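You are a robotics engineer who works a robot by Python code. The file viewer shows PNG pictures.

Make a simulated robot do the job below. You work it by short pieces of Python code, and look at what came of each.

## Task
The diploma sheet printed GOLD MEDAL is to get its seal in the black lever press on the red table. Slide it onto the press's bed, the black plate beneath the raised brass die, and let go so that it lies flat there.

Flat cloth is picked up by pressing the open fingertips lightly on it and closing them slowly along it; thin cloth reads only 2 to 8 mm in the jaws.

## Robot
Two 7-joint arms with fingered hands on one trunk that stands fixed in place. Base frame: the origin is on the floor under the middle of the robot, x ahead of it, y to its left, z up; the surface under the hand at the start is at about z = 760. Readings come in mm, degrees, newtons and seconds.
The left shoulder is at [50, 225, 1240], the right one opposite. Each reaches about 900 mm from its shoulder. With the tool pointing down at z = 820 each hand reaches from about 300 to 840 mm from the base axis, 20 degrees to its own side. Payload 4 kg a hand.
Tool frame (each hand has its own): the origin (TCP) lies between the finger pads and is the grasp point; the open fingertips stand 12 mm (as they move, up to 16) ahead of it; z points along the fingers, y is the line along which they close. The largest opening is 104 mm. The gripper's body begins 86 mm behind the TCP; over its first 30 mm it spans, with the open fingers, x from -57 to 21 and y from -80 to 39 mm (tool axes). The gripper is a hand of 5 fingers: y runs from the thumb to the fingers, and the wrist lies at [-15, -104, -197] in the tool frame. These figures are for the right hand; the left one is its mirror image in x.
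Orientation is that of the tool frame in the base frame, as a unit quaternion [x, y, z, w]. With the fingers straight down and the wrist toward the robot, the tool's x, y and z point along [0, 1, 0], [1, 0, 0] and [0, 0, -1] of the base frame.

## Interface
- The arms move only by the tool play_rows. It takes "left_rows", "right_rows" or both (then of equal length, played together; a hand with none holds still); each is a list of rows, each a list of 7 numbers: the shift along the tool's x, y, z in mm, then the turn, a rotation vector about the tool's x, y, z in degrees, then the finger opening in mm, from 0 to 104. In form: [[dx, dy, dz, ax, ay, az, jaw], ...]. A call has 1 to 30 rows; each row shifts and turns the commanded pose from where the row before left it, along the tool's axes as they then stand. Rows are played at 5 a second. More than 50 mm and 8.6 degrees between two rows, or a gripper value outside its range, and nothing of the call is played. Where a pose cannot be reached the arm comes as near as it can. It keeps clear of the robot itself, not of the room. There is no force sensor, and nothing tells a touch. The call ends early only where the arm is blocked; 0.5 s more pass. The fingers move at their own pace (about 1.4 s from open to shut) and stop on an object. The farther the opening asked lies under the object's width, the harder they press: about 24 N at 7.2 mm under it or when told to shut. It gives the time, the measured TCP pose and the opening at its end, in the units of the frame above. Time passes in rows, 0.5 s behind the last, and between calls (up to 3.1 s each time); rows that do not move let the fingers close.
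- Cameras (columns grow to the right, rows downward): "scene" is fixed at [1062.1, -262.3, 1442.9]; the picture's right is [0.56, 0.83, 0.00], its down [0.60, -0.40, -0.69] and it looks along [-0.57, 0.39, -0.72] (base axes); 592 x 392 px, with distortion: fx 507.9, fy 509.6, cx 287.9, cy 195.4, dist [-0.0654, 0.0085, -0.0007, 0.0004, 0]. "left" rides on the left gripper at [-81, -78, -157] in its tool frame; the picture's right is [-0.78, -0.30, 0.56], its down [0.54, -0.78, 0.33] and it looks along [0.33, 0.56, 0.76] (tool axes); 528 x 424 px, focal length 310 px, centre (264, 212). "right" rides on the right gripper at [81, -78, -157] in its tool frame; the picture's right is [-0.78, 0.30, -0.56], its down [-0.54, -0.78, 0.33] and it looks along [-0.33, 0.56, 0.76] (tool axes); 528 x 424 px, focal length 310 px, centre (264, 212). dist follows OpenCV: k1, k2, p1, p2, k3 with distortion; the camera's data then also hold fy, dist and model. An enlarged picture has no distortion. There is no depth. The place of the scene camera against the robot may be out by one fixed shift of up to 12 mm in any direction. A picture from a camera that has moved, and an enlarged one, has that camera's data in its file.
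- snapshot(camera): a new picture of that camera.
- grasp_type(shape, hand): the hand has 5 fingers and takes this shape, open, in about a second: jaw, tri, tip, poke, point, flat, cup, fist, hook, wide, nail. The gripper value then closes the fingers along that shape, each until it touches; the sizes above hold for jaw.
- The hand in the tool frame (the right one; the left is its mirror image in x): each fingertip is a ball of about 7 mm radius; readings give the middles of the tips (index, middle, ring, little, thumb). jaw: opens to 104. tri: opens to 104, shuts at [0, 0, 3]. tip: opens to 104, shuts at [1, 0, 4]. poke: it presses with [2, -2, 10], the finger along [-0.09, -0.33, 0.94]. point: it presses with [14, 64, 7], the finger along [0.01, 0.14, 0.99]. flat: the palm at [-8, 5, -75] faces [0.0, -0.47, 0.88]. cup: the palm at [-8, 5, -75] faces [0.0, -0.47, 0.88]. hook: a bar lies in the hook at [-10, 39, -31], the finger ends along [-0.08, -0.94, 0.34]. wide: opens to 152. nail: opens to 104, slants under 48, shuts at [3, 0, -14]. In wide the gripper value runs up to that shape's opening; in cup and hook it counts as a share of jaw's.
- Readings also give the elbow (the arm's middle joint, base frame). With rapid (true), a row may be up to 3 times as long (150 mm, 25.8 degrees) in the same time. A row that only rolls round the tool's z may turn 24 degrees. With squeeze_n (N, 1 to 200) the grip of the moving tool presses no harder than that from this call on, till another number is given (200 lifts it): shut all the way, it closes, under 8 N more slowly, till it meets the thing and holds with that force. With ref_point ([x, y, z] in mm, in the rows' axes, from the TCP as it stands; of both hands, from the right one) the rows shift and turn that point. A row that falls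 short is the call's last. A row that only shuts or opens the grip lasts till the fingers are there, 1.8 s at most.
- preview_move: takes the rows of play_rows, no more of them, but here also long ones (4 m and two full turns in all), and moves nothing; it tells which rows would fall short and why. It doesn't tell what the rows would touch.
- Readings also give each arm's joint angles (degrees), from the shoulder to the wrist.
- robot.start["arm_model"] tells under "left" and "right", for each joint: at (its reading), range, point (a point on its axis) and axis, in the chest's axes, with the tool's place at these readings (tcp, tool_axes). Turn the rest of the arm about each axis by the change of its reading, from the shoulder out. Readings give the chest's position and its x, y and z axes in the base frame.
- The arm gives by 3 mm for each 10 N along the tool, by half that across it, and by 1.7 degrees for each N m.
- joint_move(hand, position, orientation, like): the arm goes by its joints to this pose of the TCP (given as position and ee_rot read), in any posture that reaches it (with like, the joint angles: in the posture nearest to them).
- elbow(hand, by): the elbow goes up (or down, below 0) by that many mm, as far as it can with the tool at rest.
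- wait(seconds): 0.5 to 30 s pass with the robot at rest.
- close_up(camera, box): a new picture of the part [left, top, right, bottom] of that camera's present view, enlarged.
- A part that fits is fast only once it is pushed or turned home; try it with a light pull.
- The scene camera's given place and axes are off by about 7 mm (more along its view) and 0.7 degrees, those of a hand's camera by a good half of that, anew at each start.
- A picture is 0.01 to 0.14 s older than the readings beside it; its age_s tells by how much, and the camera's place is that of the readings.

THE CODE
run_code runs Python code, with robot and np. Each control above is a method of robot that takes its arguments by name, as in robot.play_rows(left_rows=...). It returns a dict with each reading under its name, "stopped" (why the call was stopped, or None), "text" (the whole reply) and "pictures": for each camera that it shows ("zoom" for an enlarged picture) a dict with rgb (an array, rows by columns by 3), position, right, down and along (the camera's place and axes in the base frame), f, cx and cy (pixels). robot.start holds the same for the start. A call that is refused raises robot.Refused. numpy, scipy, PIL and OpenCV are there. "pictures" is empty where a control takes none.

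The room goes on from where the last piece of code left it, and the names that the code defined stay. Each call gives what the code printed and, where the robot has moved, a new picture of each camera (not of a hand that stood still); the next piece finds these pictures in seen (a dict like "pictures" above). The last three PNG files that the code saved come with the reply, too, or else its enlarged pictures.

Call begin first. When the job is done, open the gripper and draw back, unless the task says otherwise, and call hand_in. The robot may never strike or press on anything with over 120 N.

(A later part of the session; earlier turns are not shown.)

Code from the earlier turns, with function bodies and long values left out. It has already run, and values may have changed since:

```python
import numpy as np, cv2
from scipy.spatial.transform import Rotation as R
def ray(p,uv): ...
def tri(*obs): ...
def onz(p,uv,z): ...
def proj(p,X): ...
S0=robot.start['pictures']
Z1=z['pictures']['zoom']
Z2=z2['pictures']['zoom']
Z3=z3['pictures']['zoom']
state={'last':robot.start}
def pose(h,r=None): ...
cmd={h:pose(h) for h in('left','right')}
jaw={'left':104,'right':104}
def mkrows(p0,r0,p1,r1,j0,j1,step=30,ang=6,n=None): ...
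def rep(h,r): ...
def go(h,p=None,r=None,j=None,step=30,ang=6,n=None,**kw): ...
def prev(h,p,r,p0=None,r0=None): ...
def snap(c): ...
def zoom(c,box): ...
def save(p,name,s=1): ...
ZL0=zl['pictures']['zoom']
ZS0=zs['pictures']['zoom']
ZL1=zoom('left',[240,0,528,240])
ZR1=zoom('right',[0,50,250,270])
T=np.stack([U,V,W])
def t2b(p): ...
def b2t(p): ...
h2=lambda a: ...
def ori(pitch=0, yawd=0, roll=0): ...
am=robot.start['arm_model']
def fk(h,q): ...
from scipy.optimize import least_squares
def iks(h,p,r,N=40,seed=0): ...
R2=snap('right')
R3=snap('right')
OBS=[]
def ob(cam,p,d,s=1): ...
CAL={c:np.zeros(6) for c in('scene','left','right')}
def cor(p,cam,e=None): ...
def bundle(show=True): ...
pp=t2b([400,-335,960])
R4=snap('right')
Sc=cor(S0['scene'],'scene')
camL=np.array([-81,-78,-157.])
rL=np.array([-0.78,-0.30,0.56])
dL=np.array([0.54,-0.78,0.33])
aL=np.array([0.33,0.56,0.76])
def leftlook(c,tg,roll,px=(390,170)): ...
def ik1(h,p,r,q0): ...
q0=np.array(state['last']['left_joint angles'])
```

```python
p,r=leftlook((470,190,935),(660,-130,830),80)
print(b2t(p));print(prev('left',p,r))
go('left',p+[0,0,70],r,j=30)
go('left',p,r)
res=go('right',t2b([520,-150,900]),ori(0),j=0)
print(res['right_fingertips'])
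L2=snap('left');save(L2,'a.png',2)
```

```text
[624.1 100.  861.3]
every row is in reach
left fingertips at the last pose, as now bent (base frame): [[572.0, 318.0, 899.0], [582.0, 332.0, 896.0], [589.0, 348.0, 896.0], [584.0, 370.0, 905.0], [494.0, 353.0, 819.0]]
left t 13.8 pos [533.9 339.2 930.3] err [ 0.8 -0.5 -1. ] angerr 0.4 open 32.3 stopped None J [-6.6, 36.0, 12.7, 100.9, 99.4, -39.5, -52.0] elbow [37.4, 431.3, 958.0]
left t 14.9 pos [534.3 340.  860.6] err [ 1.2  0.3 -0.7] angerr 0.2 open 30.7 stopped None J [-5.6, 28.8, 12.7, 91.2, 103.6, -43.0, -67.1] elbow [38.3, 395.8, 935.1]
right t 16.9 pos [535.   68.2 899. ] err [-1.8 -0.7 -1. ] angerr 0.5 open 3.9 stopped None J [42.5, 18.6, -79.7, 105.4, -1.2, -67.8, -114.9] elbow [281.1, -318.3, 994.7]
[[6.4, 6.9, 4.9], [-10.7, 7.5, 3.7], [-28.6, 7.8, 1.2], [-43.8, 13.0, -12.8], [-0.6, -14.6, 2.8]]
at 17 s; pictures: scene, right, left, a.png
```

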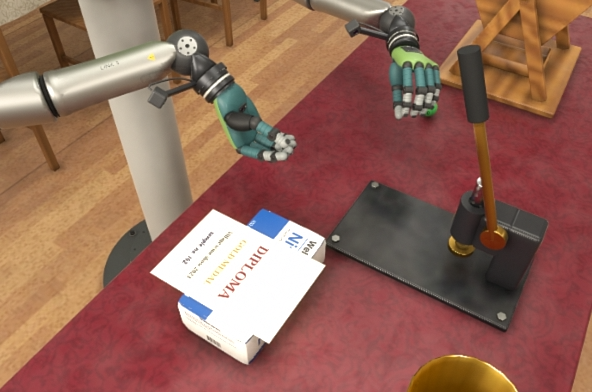

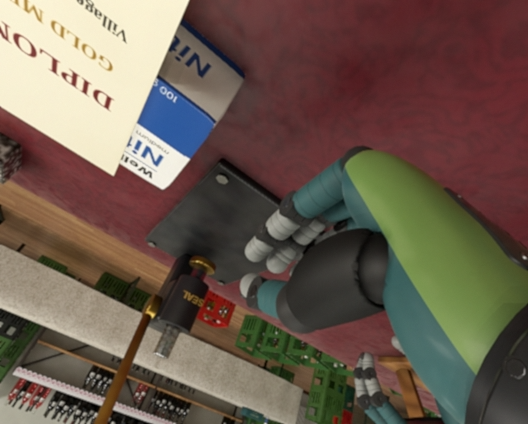

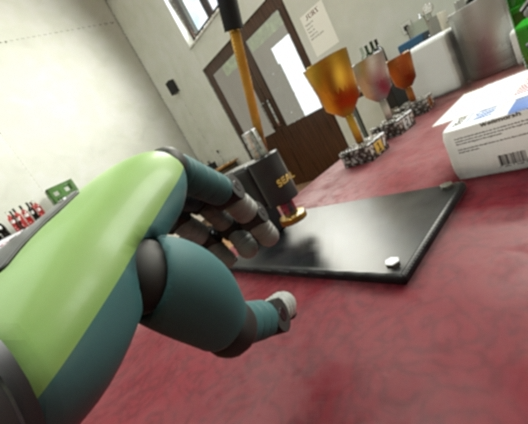

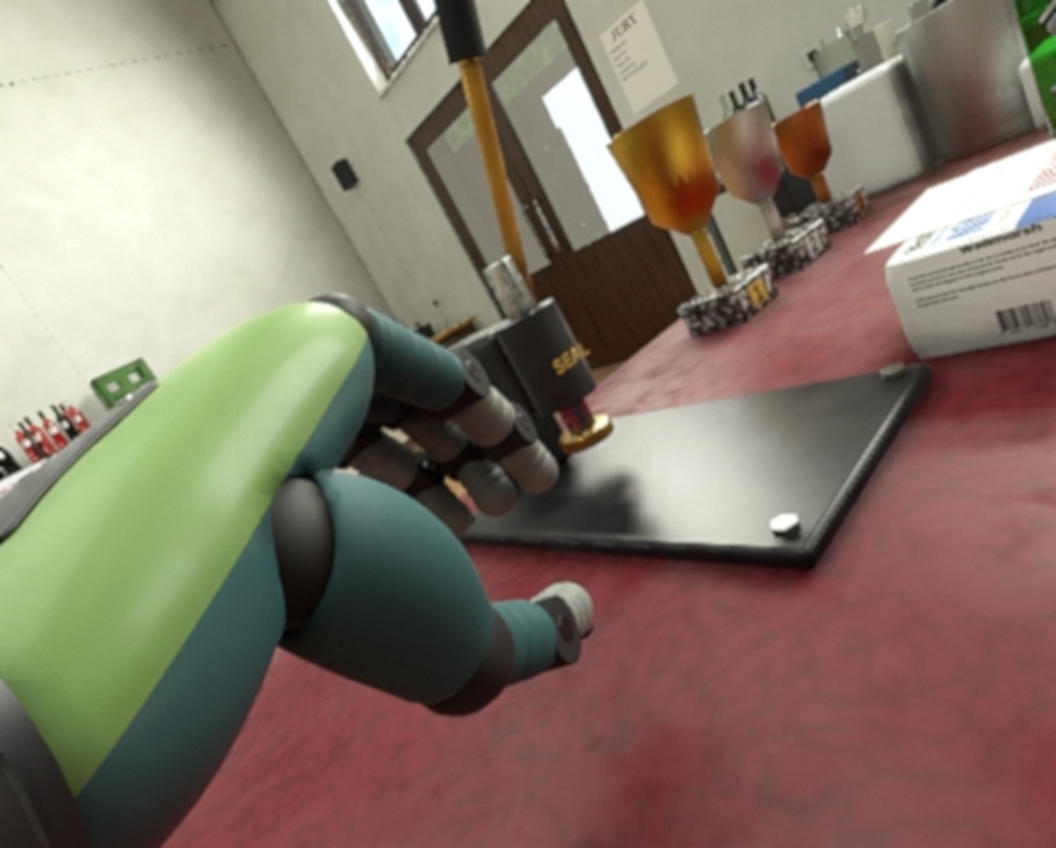

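```python
ob('left',L2,dict(bNL=(785,523),bNR=(893,370),TL=(867,251),ram=(500,263)),2)
p,r=leftlook((470,190,935),(545,-130,850),85)
print(b2t(p));print(prev('left',p,r))
res=go('left',p,r)
print(res['right_fingertips'],res['right_opening'])
L3=snap('left')
c=proj(L3,pose('right')[0]);print(c)
ZZ=zoom('left',[max(0,c[0]-70),max(0,c[1]-100),min(528,c[0]+120),c[1]+60]);save(ZZ,'a.png',2)
```

```text
[594.9  44.2 914.2]
every row is in reach
left fingertips at the last pose, as now bent (base frame): [[531.0, 256.0, 923.0], [543.0, 265.0, 930.0], [554.0, 274.0, 939.0], [558.0, 286.0, 953.0], [527.0, 292.0, 896.0]]
left t 18.7 pos [529.4 276.1 911.9] err [ 1.  -0.7 -2.3] angerr 0.1 open 30.9 stopped None J [1.2, 30.0, 9.5, 94.2, 106.6, -61.3, -96.7] elbow [76.4, 401.6, 940.6]
[[6.7, 3.4, 4.4], [-9.6, 1.0, 3.0], [-27.2, 2.8, 1.0], [-43.0, 4.9, -11.8], [-1.1, -0.9, 1.2]] 0.0
[367.  114.2]
at 19 s; pictures: scene, right, left, a.png
```

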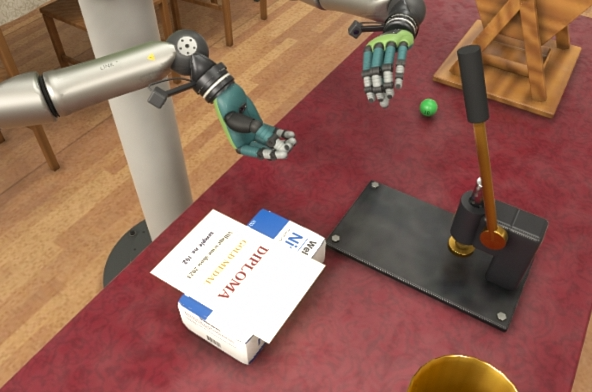

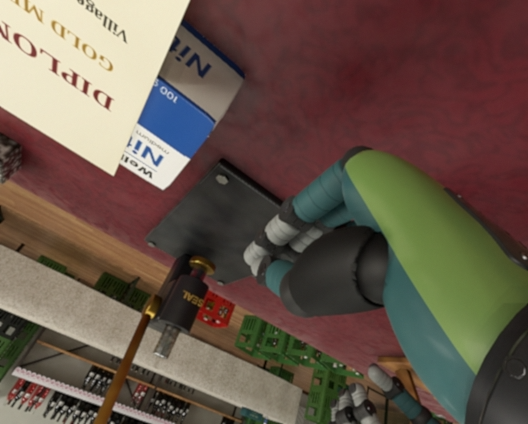

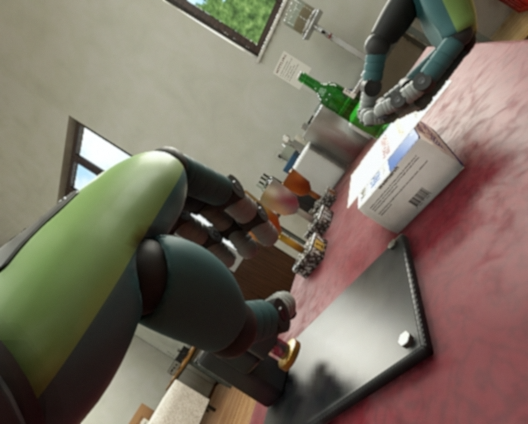

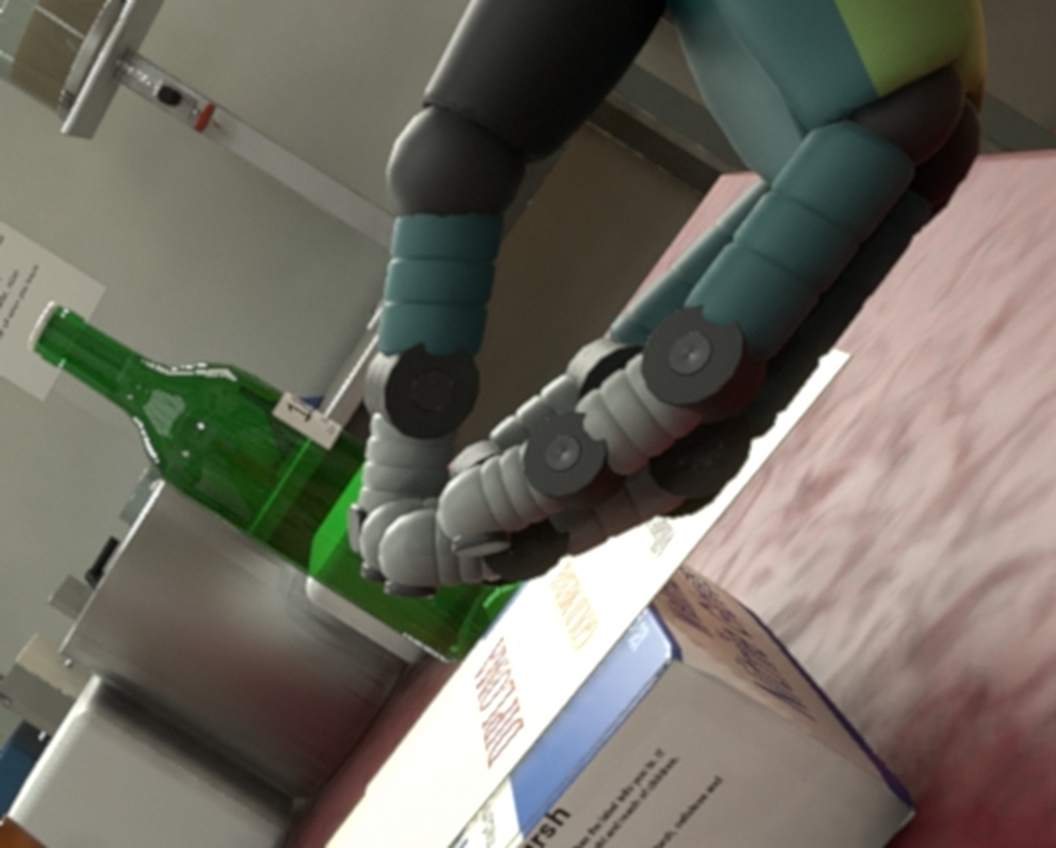

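```python
def projN(p,X):
    X=X-p['position'];a=X@p['along'];x=X@p['right']/a;y=X@p['down']/a
    if 'dist' in p:
        k1,k2,p1,p2,k3=p['dist'];r2=x*x+y*y;s=1+k1*r2+k2*r2*r2
        x,y=x*s+2*p1*x*y+p2*(r2+2*x*x),y*s+p1*(r2+2*y*y)+2*p2*x*y
    mx=p['cx']+p['f']*x;my=p['cy']+p.get('fy',p['f'])*y
    mx[a<=0]=-99
    return mx.astype(np.float32),my.astype(np.float32)
def rect(p,cam,kind,val,ar,br,name,s=4,g=20,grid=True):
    # kind 'v': plane v=val, horizontal u (right = +u), vertical z ; kind 'z': plane z=val, horizontal -v, vertical u
    p=cor(p,cam)
    a=np.arange(ar[0],ar[1],1/s);b=np.arange(br[1],br[0],-1/s)
    if kind=='z': a=a[::-1]
    A,B=np.meshgrid(a,b)
    X=np.stack([A,np.full_like(A,val),B],-1) if kind=='v' else np.stack([B,A,np.full_like(A,val)],-1)
    mx,my=projN(p,X@T)
    im=cv2.remap(np.ascontiguousarray(p['rgb']).astype(np.uint8),mx,my,cv2.INTER_CUBIC)
    ov=im.copy()
    for x in range(int(np.ceil(ar[0]/g))*g,int(ar[1]),g):
        i=int(np.argmin(abs(a-x)));cv2.line(ov,(i,0),(i,len(b)),(0,255,255),1);cv2.putText(im,str(x),(i+2,12),0,.4,(255,255,0),1);cv2.putText(ov,str(x),(i+2,12),0,.4,(255,255,0),1)
    for y in range(int(np.ceil(br[0]/g))*g,int(br[1]),g):
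        i=int(np.argmin(abs(b-y)));cv2.line(ov,(0,i),(len(a),i),(0,255,255),1);cv2.putText(im,str(y),(2,i-2),0,.4,(255,255,0),1);cv2.putText(ov,str(y),(2,i-2),0,.4,(255,255,0),1)
    if grid: im=cv2.addWeighted(im,.65,ov,.35,0)
    save(im,name);return im
P=bundle()
print(b2t(pose('right')[0]))
rect(ZZ,'left','v',-140,(380,560),(820,980),'a.png',s=5,g=10)
ZP=zoom('left',[250,220,450,424])
rect(ZP,'left','v',-93,(600,920),(740,900),'b.png',s=3.3,g=20)
rect(ZS0,'scene','v',-93,(760,940),(740,960),'c.png',s=4,g=20);
```

```text
rms 0.6651928364411697 {'scene': [-0.7, 4.28, 1.79, 0.21, -0.78, 0.25], 'left': [0.02, 2.51, 5.47, -0.17, -0.53, 0.3], 'right': [0.86, 3.2, -2.37, -0.22, -0.25, 0.04]}
BL [ 455.4 -262.1  827.1]
BR [ 455.7 -411.1  826.4]
TL [ 667.5 -261.8  827.2]
TR [ 667.7 -411.4  826.6]
bFL [916.7 -17.2 776.9]
bFR [ 919.1 -168.8  775.4]
bNL [635.6 -19.7 776.6]
bNR [ 636.9 -170.2  776.8]
die [821.4 -94.3 802. ]
ram [822.  -94.4 939.5]
xFL [ 639.8 -216.4  826. ]
xNL [ 524.5 -216.6  822.9]
[ 518.  -150.1  899.1]
at 19 s; pictures: a.png, b.png, c.png
```

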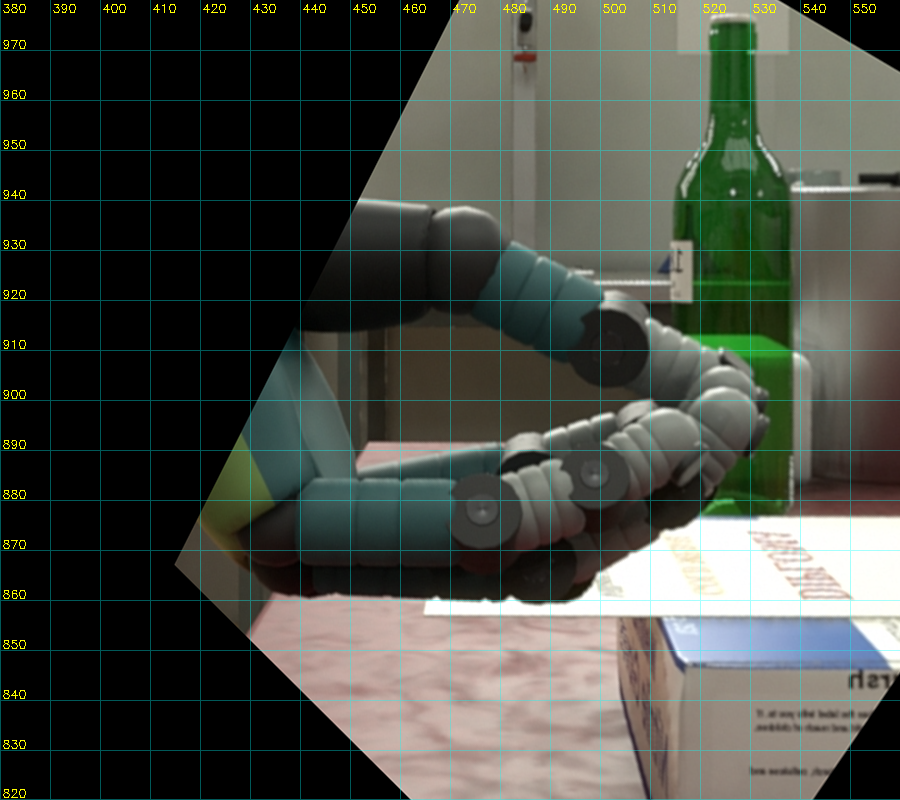

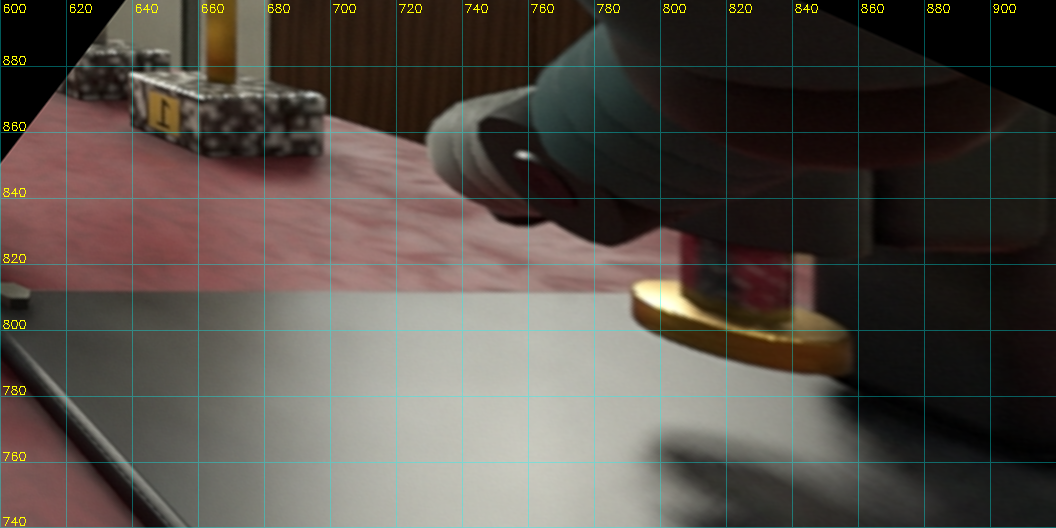

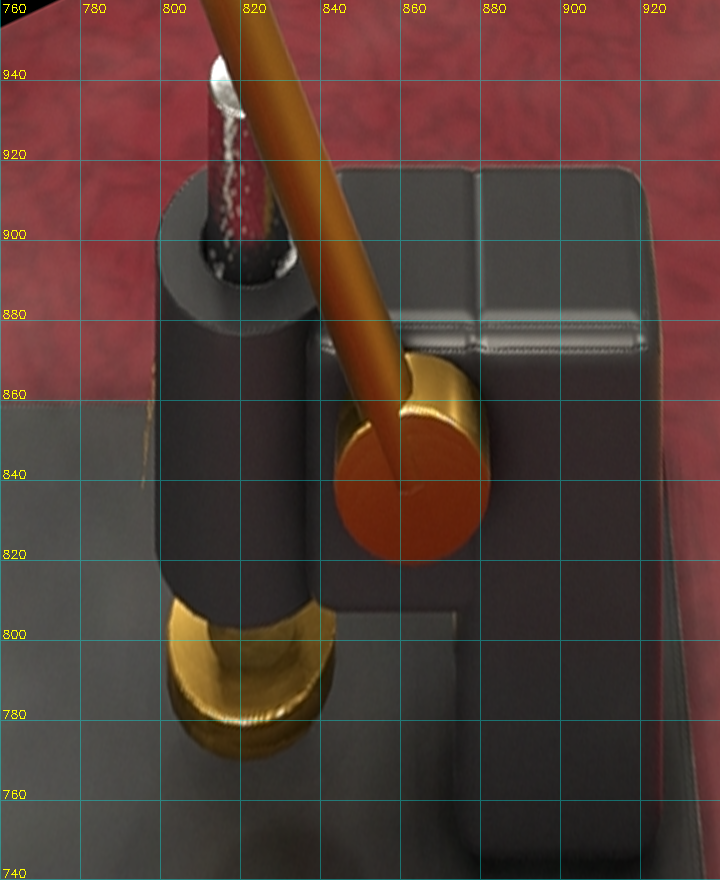

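```python
go('right',t2b([520,-140,915]),j=30)
res=robot.wait(seconds=1);print(res['right_fingertips'],res['right_opening'])
def side(name,v,ur=(400,580),zr=(820,980),s=5,g=10):
    p=cor(snap('left'),'left')
    cs=np.array([proj(p,t2b([a,v,b])) for a in ur for b in zr])
    lo=np.maximum(cs.min(0),0);hi=np.minimum(cs.max(0),[528,424])
    Zp=zoom('left',[lo[0],lo[1],hi[0],hi[1]])
    rect(Zp,'left','v',v,ur,zr,name,s=s,g=g);return Zp
side('a.png',-130)
res=robot.grasp_type(shape='tri',hand='right');state['last']=res;jaw['right']=104
print(res['right_fingertips'],res['right_opening'])
go('right',j=0,n=1);res=robot.wait(seconds=1);print(res['right_fingertips'],res['right_opening'])
side('b.png',-130);
```

```text
right t 19.4 pos [531.6  76.9 915.3] err [-1.2 -1.1  0.3] angerr 0.5 open 18.2 stopped None J [43.6, 17.4, -79.4, 106.7, 0.0, -70.5, -115.6] elbow [284.7, -312.0, 996.9]
[[6.4, 22.1, 4.0], [-11.3, 21.8, 4.3], [-28.0, 23.0, 0.0], [-42.1, 24.2, -12.6], [-0.4, -22.3, 3.2]] 29.1
[[7.7, 53.1, 3.7], [-8.7, 58.0, 4.1], [-24.3, -7.0, -51.5], [-36.4, -9.8, -57.3], [0.2, -58.4, 2.2]] 98.8
right t 25.2 pos [531.4  77.  914.9] err [-1.4 -1.  -0.1] angerr 0.4 open 0.2 stopped None J [43.5, 17.4, -79.4, 106.7, -0.1, -70.4, -115.5] elbow [284.7, -312.0, 996.9]
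[[11.4, -0.3, 3.0], [-8.8, 1.3, 2.4], [-23.9, -5.4, -63.3], [-36.5, -5.9, -69.9], [1.0, 2.4, 0.1]] 0.2
at 26 s; pictures: scene, right, a.png, b.png
```

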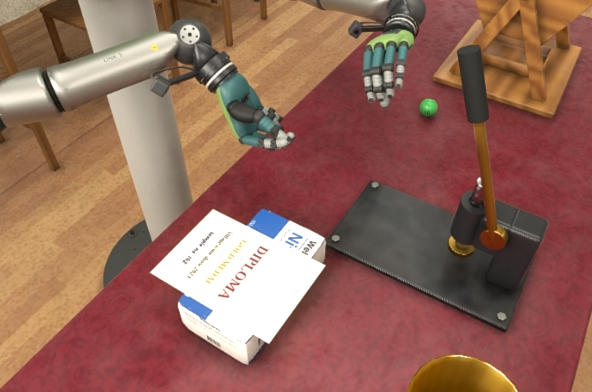

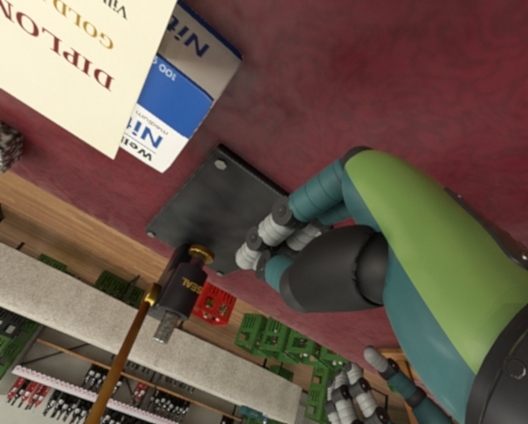

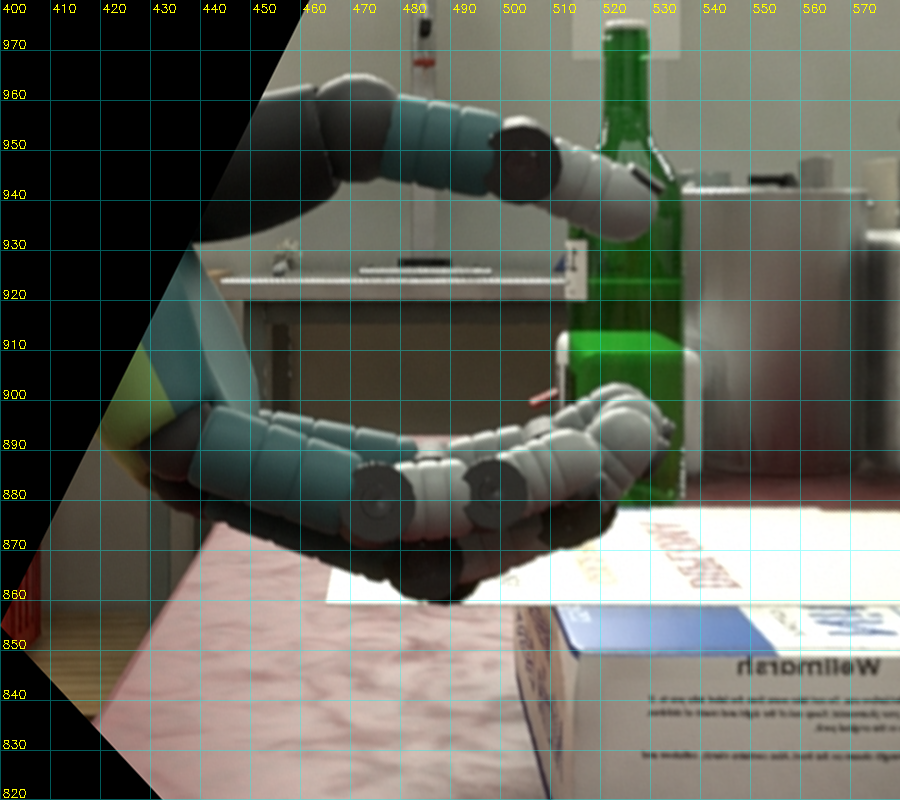

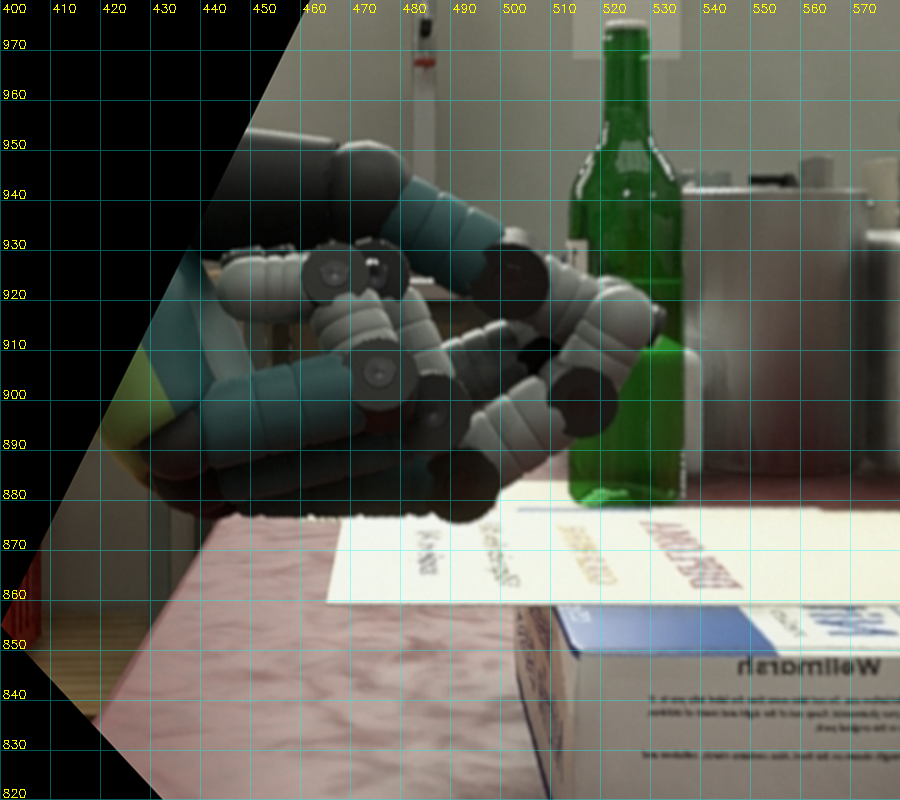

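```python
go('right',t2b([410,-336.5,915]),ori(4),j=26)
go('right',t2b([410,-336.5,850]),step=20)
res=go('right',t2b([430,-336.5,828]),step=8)
print(res['right_fingertips'],b2t(pose('right')[0]))
side('a.png',-330,ur=(360,560),zr=(750,900));
Zr=zoom('right',[130,120,400,380]);save(Zr,'b.png',1.5)
```

```text
right t 28.5 pos [ 508.6 -147.5  915.9] err [-1.3 -1.5  0.9] angerr 0.3 open 24.3 stopped None J [42.2, 56.3, -76.6, 125.4, 11.4, -52.4, -118.1] elbow [197.2, -501.1, 1089.7]
right t 29.7 pos [ 509.4 -146.7  851.1] err [-0.5 -0.7  1.1] angerr 0.3 open 24.4 stopped None J [36.0, 52.9, -77.9, 116.9, 2.2, -46.1, -114.7] elbow [185.0, -495.3, 1057.5]
right t 30.9 pos [ 529.5 -138.5  828.1] err [ 1.2 -0.4  0.1] angerr 0.2 open 24.4 stopped None J [36.3, 49.3, -78.3, 110.9, 1.9, -43.7, -115.1] elbow [198.1, -479.7, 1049.7]
[[8.9, 19.9, 4.2], [-8.8, 19.8, 3.7], [-25.4, -7.1, -54.5], [-36.4, -7.9, -61.3], [-0.2, -21.0, 2.3]] [ 430.9 -337.4  828.1]
at 31 s; pictures: scene, right, a.png, b.png
```

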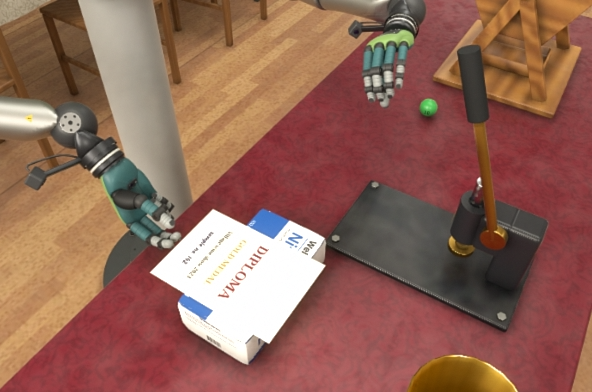

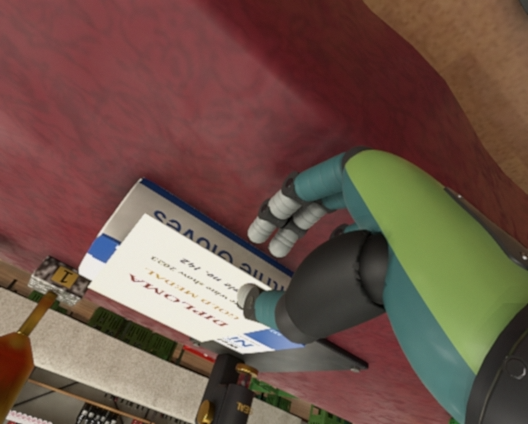

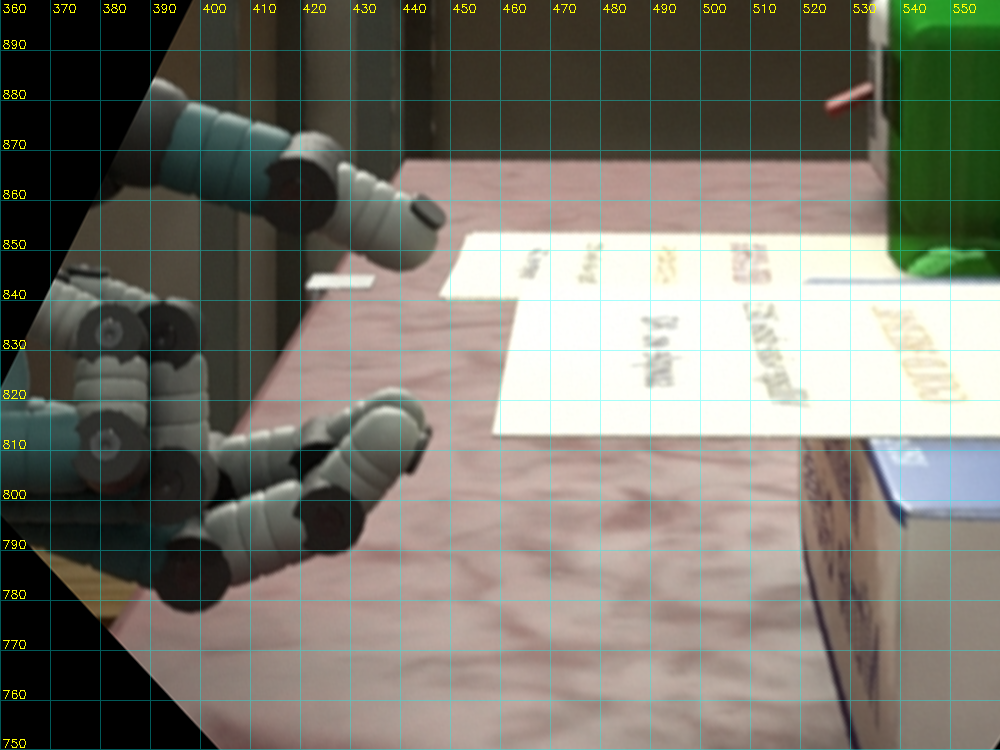

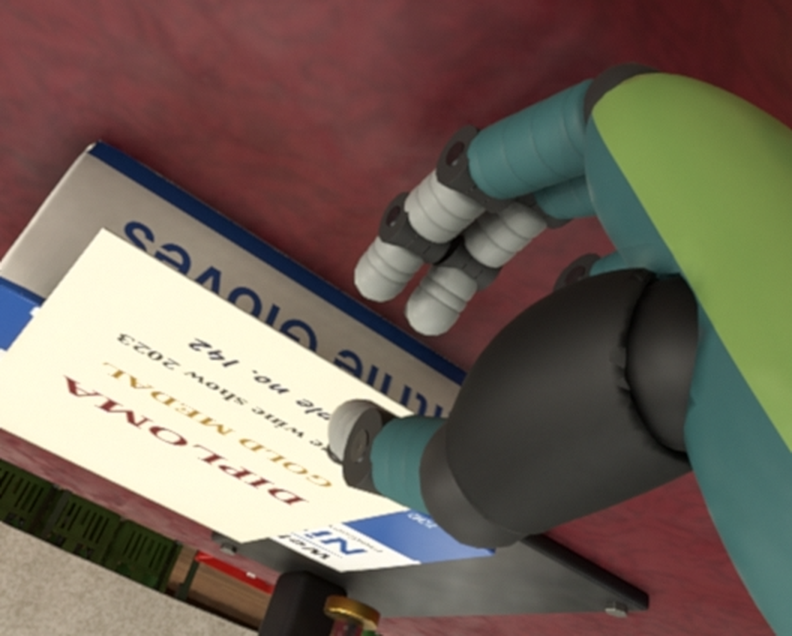

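```python
go('right',t2b([430,-336,825.5]),n=1)
res=go('right',t2b([470,-336,825.5]),step=8)
print(b2t(pose('right')[0]))
side('a.png',-330,ur=(400,600),zr=(750,900));
Zr=zoom('right',[130,120,400,380]);save(Zr,'b.png',1.5)
```

```text
right t 31.3 pos [ 528.2 -140.4  825.9] err [ 0.1 -2.8  0.4] angerr 0.4 open 24.4 stopped None J [36.0, 49.1, -78.3, 110.5, 1.4, -43.6, -114.9] elbow [195.7, -476.9, 1043.7]
right t 32.7 pos [ 564.  -121.7  826.4] err [-0.8  0.   0.9] angerr 0.4 open 24.4 stopped None J [40.2, 44.3, -78.9, 104.4, 5.9, -42.8, -117.5] elbow [223.6, -457.2, 1039.6]
[ 469.3 -335.7  826.4]
at 33 s; pictures: scene, right, a.png, b.png
```

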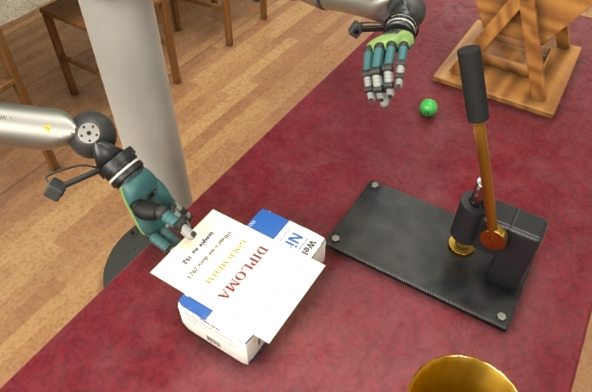

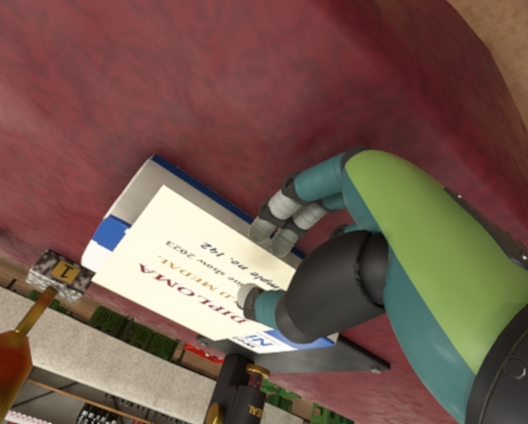

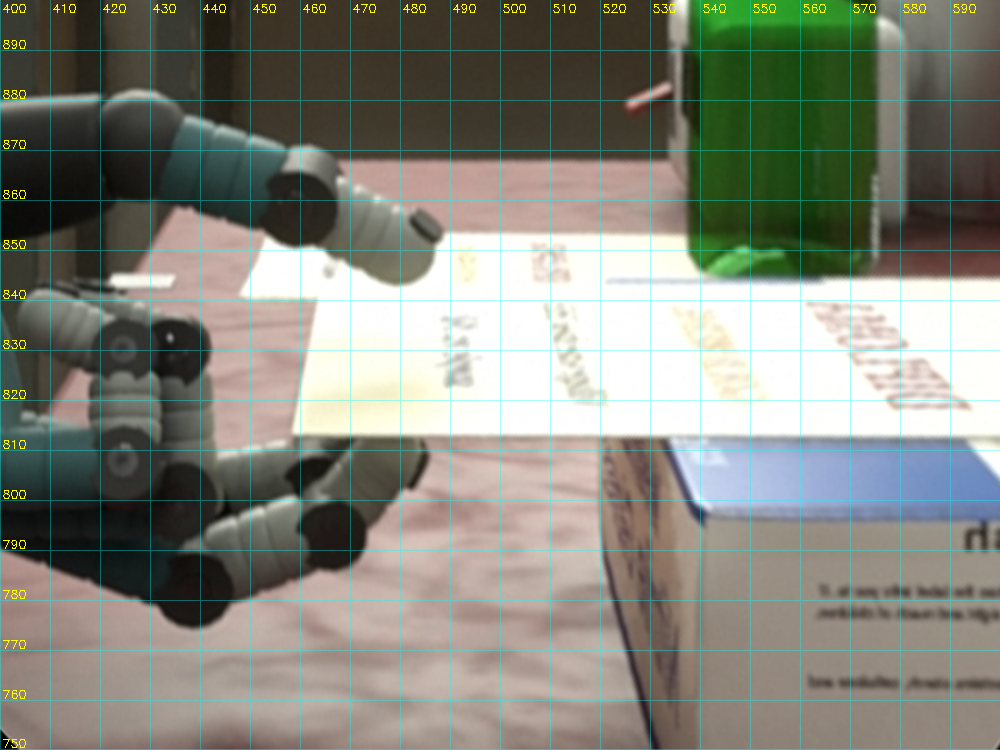

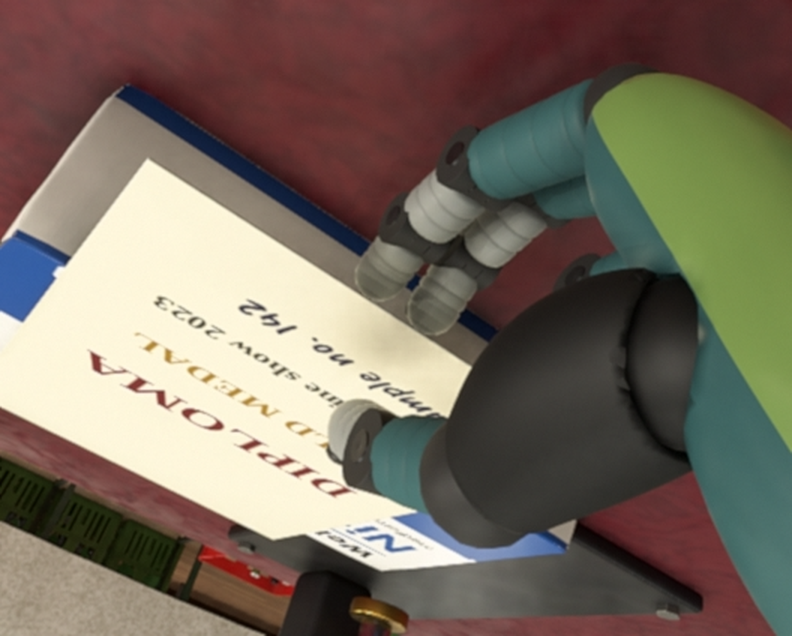

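```python
go('right',j=8,n=3,squeeze_n=12)
go('right',j=0,n=3)
res=robot.wait(seconds=0.8);state['last']=res
print(res['right_fingertips'],res['right_opening'],b2t(pose('right')[0]))
side('a.png',-335,ur=(400,700),zr=(750,900),s=3.5);
Zr=zoom('right',[60,120,400,400]);save(Zr,'b.png',1.5)
```

```text
right t 35.0 pos [ 563.8 -122.   826.4] err [-1.  -0.3  0.9] angerr 0.4 open 7.5 stopped None J [40.2, 44.3, -78.9, 104.5, 5.9, -42.8, -117.5] elbow [222.3, -454.9, 1043.4]
right t 36.3 pos [ 563.8 -122.   826.4] err [-1.  -0.3  0.9] angerr 0.2 open 0.0 stopped None J [40.2, 44.3, -78.9, 104.5, 5.9, -42.8, -117.5] elbow [222.3, -454.9, 1043.4]
[[9.5, 6.3, 4.6], [-7.8, 6.1, 3.0], [-24.5, -6.7, -63.3], [-35.8, -7.4, -69.2], [0.2, -4.8, 2.5]] 0.0 [ 469.  -335.9  826.4]
at 37 s; pictures: scene, right, a.png, b.png
```

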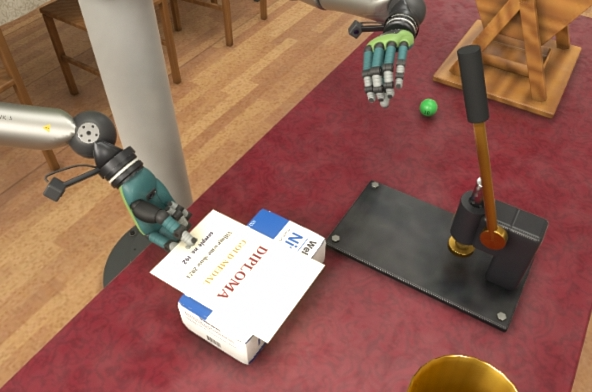

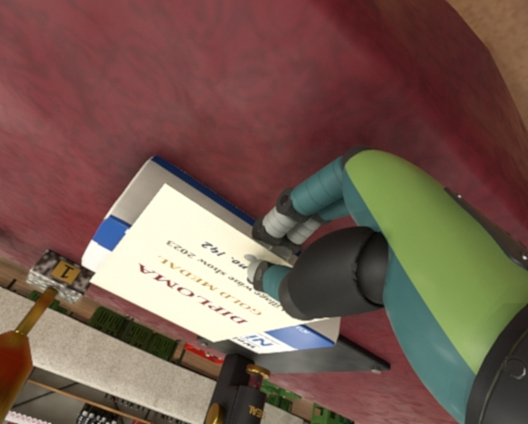

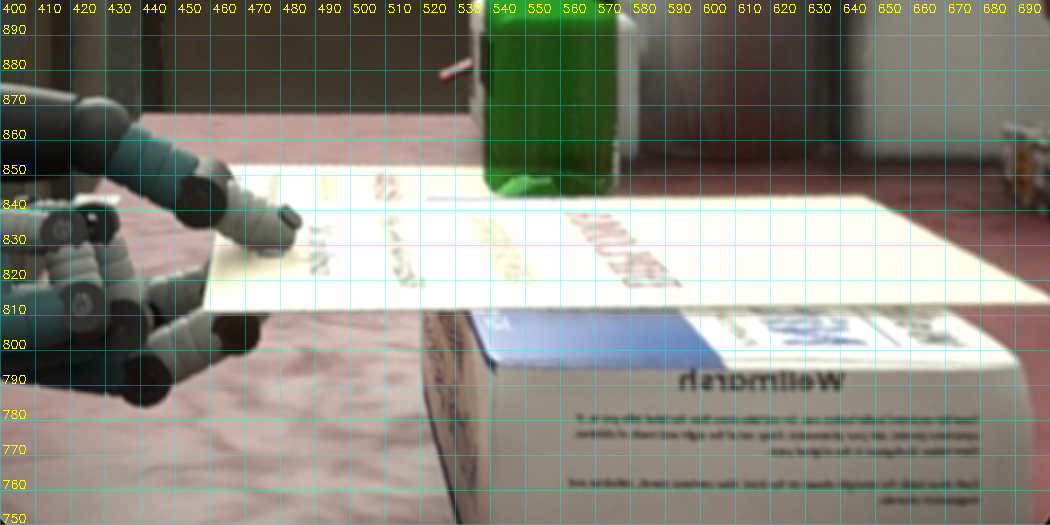

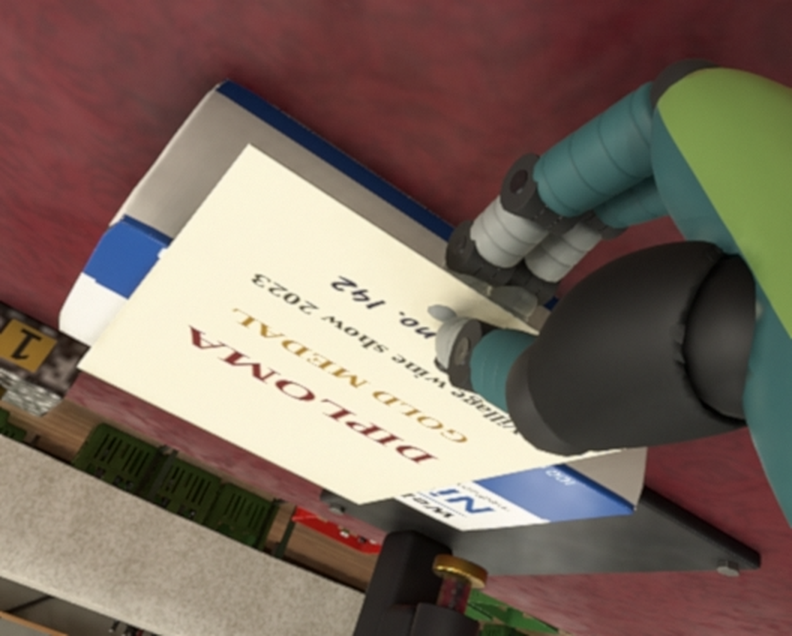

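```python
res=go('right',t2b([470,-336,856]),step=4)
print(res['right_fingertips'],res['right_opening'],b2t(pose('right')[0]))
side('a.png',-335,ur=(400,720),zr=(750,910),s=3.3);
Zr=zoom('right',[60,120,400,400]);save(Zr,'b.png',1.5)
```

```text
right t 39.1 pos [ 564.7 -123.5  855. ] err [-0.1 -1.8 -1. ] angerr 0.4 open 0.0 stopped None J [42.7, 46.2, -78.8, 108.7, 9.2, -45.7, -118.7] elbow [226.4, -463.4, 1052.5]
[[9.5, 6.3, 4.6], [-7.8, 6.1, 3.0], [-25.3, -4.0, -65.7], [-36.9, -5.1, -69.9], [0.2, -4.8, 2.5]] 0.0 [ 469.2 -337.6  855. ]
at 39 s; pictures: scene, right, a.png, b.png
```

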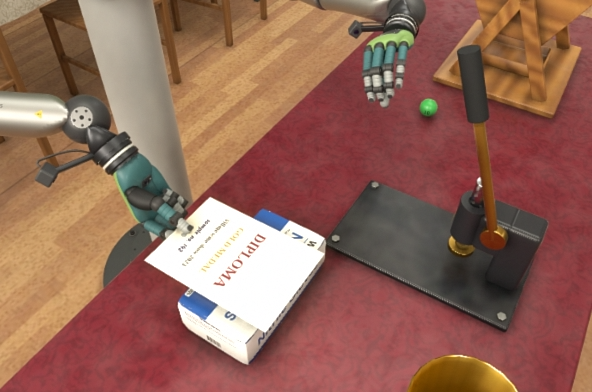

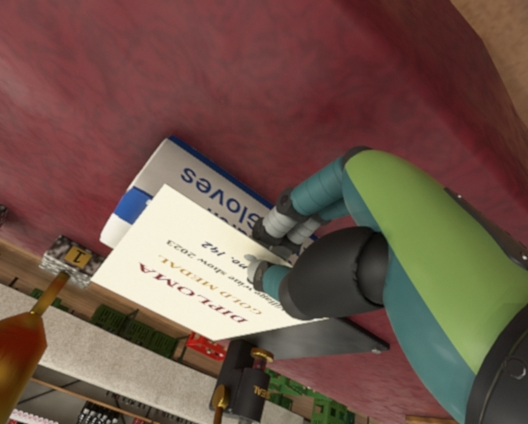

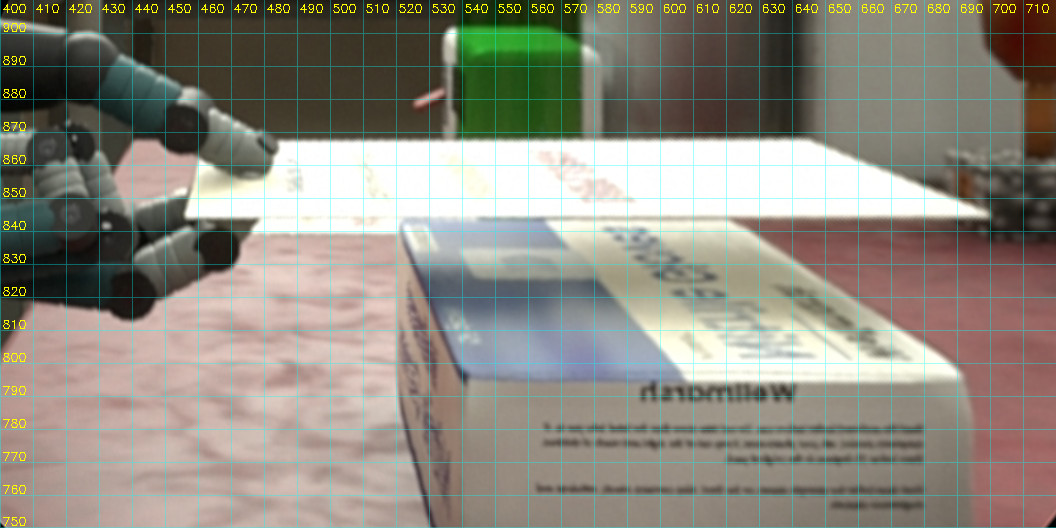

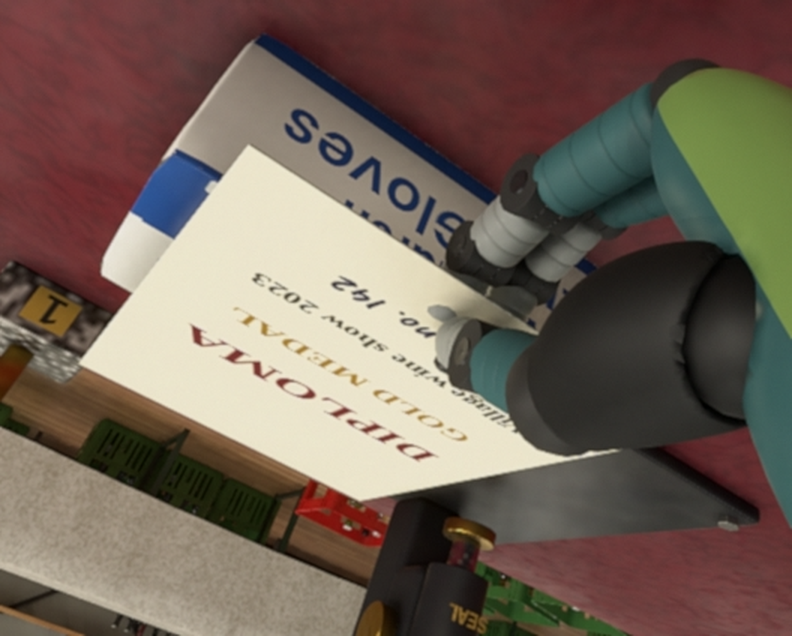

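```python
pR,rR=pose('right')
Zr_held=Zr
# corners of the held sheet, from right camera (b.png x1.5) and the left one
def l15(a): return (a[0]/1.5-.17,a[1]/1.5-.17)
Zc=cor(Zr,'right')
for n,uv in dict(BR=(249,146),TR=(81,362),TL=(362,500)).items():
    print(n,b2t(onz(Zc,l15(uv),854.5)))
for roll in (45,60,75,90):
    p,r=leftlook((500,190,905),(730,-94,800),roll,px=(400,190))
    e,q=ik1('left',p,r,np.array(state['last']['left_joint angles']))
    print(roll,'tcp',b2t(p),'wrist',b2t(p+r.apply([15,-104,-197])),'thumb',b2t(p+r.apply([0,-25,0])),'e %.1f'%e,q)
print(prev('right',t2b([540,-94,860]),ori(4)))
print(prev('right',t2b([680,-94,817]),ori(17),t2b([470,-336,856]),ori(4)))
print(prev('right',t2b([680,-94,795]),ori(40),t2b([470,-336,856]),ori(4)))
print('lever top',*[b2t(x) if i==0 else x for i,x in enumerate(tri((Sc,(476,120)),(cor(L2,'left'),(233,30))))])
```

```text
BR [ 454.  -410.2  854.5]
TR [ 665.8 -411.2  854.5]
TL [ 669.5 -259.8  854.5]
45 tcp [635.  112.  791.1] wrist [497.2 279.1 845.4] thumb [612.1 111.9 781.1] e 0.0 [ -6.9  26.8   7.3  81.  115.9 -27.5 -44.7]
60 tcp [650.4 118.5 807.3] wrist [514.1 286.9 861.3] thumb [630.  121.9 793.3] e 0.0 [ -4.2  24.6  12.3  80.6 110.7 -33.8 -56.2]
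75 tcp [662.6 121.1 826.9] wrist [528.  290.7 881.2] thumb [645.6 128.3 810. ] e 0.0 [ -2.2  24.3  14.7  81.4 108.1 -38.  -67.8]
90 tcp [670.8 119.7 848.6] wrist [537.7 290.3 903.7] thumb [657.9 130.8 830.2] e 0.0 [ -0.8  24.6  15.8  83.4 105.7 -41.1 -78.5]
every row is in reach
right fingertips at the last pose, as now bent (base frame): [[539.0, 120.0, 854.0], [532.0, 135.0, 854.0], [462.0, 123.0, 869.0], [454.0, 133.0, 870.0], [535.0, 128.0, 865.0]]
every row is in reach
right fingertips at the last pose, as now bent (base frame): [[666.0, 175.0, 810.0], [659.0, 190.0, 810.0], [594.0, 180.0, 840.0], [586.0, 190.0, 842.0], [664.0, 184.0, 821.0]]
right hand would fall short: row 8 (row 8: the arm would meet the robot's body; short by 23.0 mm and 3.0 degrees; no clear posture reaches the last pose from here)
right fingertips at the last pose, as now bent (base frame): [[663.0, 174.0, 787.0], [656.0, 189.0, 788.0], [607.0, 186.0, 840.0], [600.0, 196.0, 844.0], [665.0, 184.0, 797.0]]
lever top [ 791.  -124.3 1058.3] [0.9 0.9]
at 39 s; pictures: scene
```

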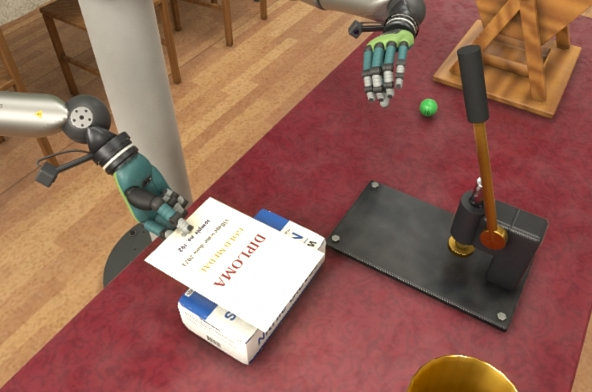

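```python
p,r=leftlook((500,190,905),(730,-94,800),90,px=(400,190))
go('left',p,r,j=60)
go('right',t2b([470,-336,870]),step=10)
go('right',t2b([480,-96,870]),step=15)
res=go('right',t2b([580,-96,830]),ori(16,0.3),step=10,ang=1.5)
print(res['right_fingertips'],b2t(pose('right')[0]))
L5=snap('left');save(L5,'c.png',2)
side('a.png',-20,ur=(540,900),zr=(740,900),s=3,g=20);
Zr=zoom('right',[60,120,420,424]);save(Zr,'b.png',2)
```

```text
left t 41.0 pos [568.5 375.5 847.3] err [ 0.4 -0.8 -1.3] angerr 0.2 open 57.8 stopped None J [-0.6, 24.8, 15.6, 83.1, 105.9, -41.2, -78.7] elbow [65.4, 376.4, 924.5]
right t 41.8 pos [ 564.1 -123.5  872.1] err [-0.7 -1.8  2.1] angerr 0.4 open 0.0 stopped None J [44.1, 46.9, -78.7, 110.6, 11.1, -47.2, -119.3] elbow [232.1, -468.7, 1060.7]
right t 45.6 pos [480.2 102.1 869. ] err [ 1.6 -0.4 -1. ] angerr 0.4 open 0.0 stopped None J [38.4, 13.7, -83.4, 105.7, -4.2, -74.1, -113.0] elbow [266.9, -286.8, 969.9]
right t 48.3 pos [569.6 141.2 830. ] err [-0.8 -1.   0. ] angerr 0.1 open 0.0 stopped None J [46.7, 2.5, -78.8, 79.8, 16.2, -66.6, -124.0] elbow [308.5, -223.4, 1001.2]
[[9.5, 6.3, 4.6], [-7.8, 6.1, 3.0], [-25.3, -4.0, -65.7], [-36.9, -5.1, -69.9], [0.2, -4.8, 2.5]] [578.8 -96.6 830. ]
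at 48 s; pictures: scene, right, left, c.png, a.png, b.png
```

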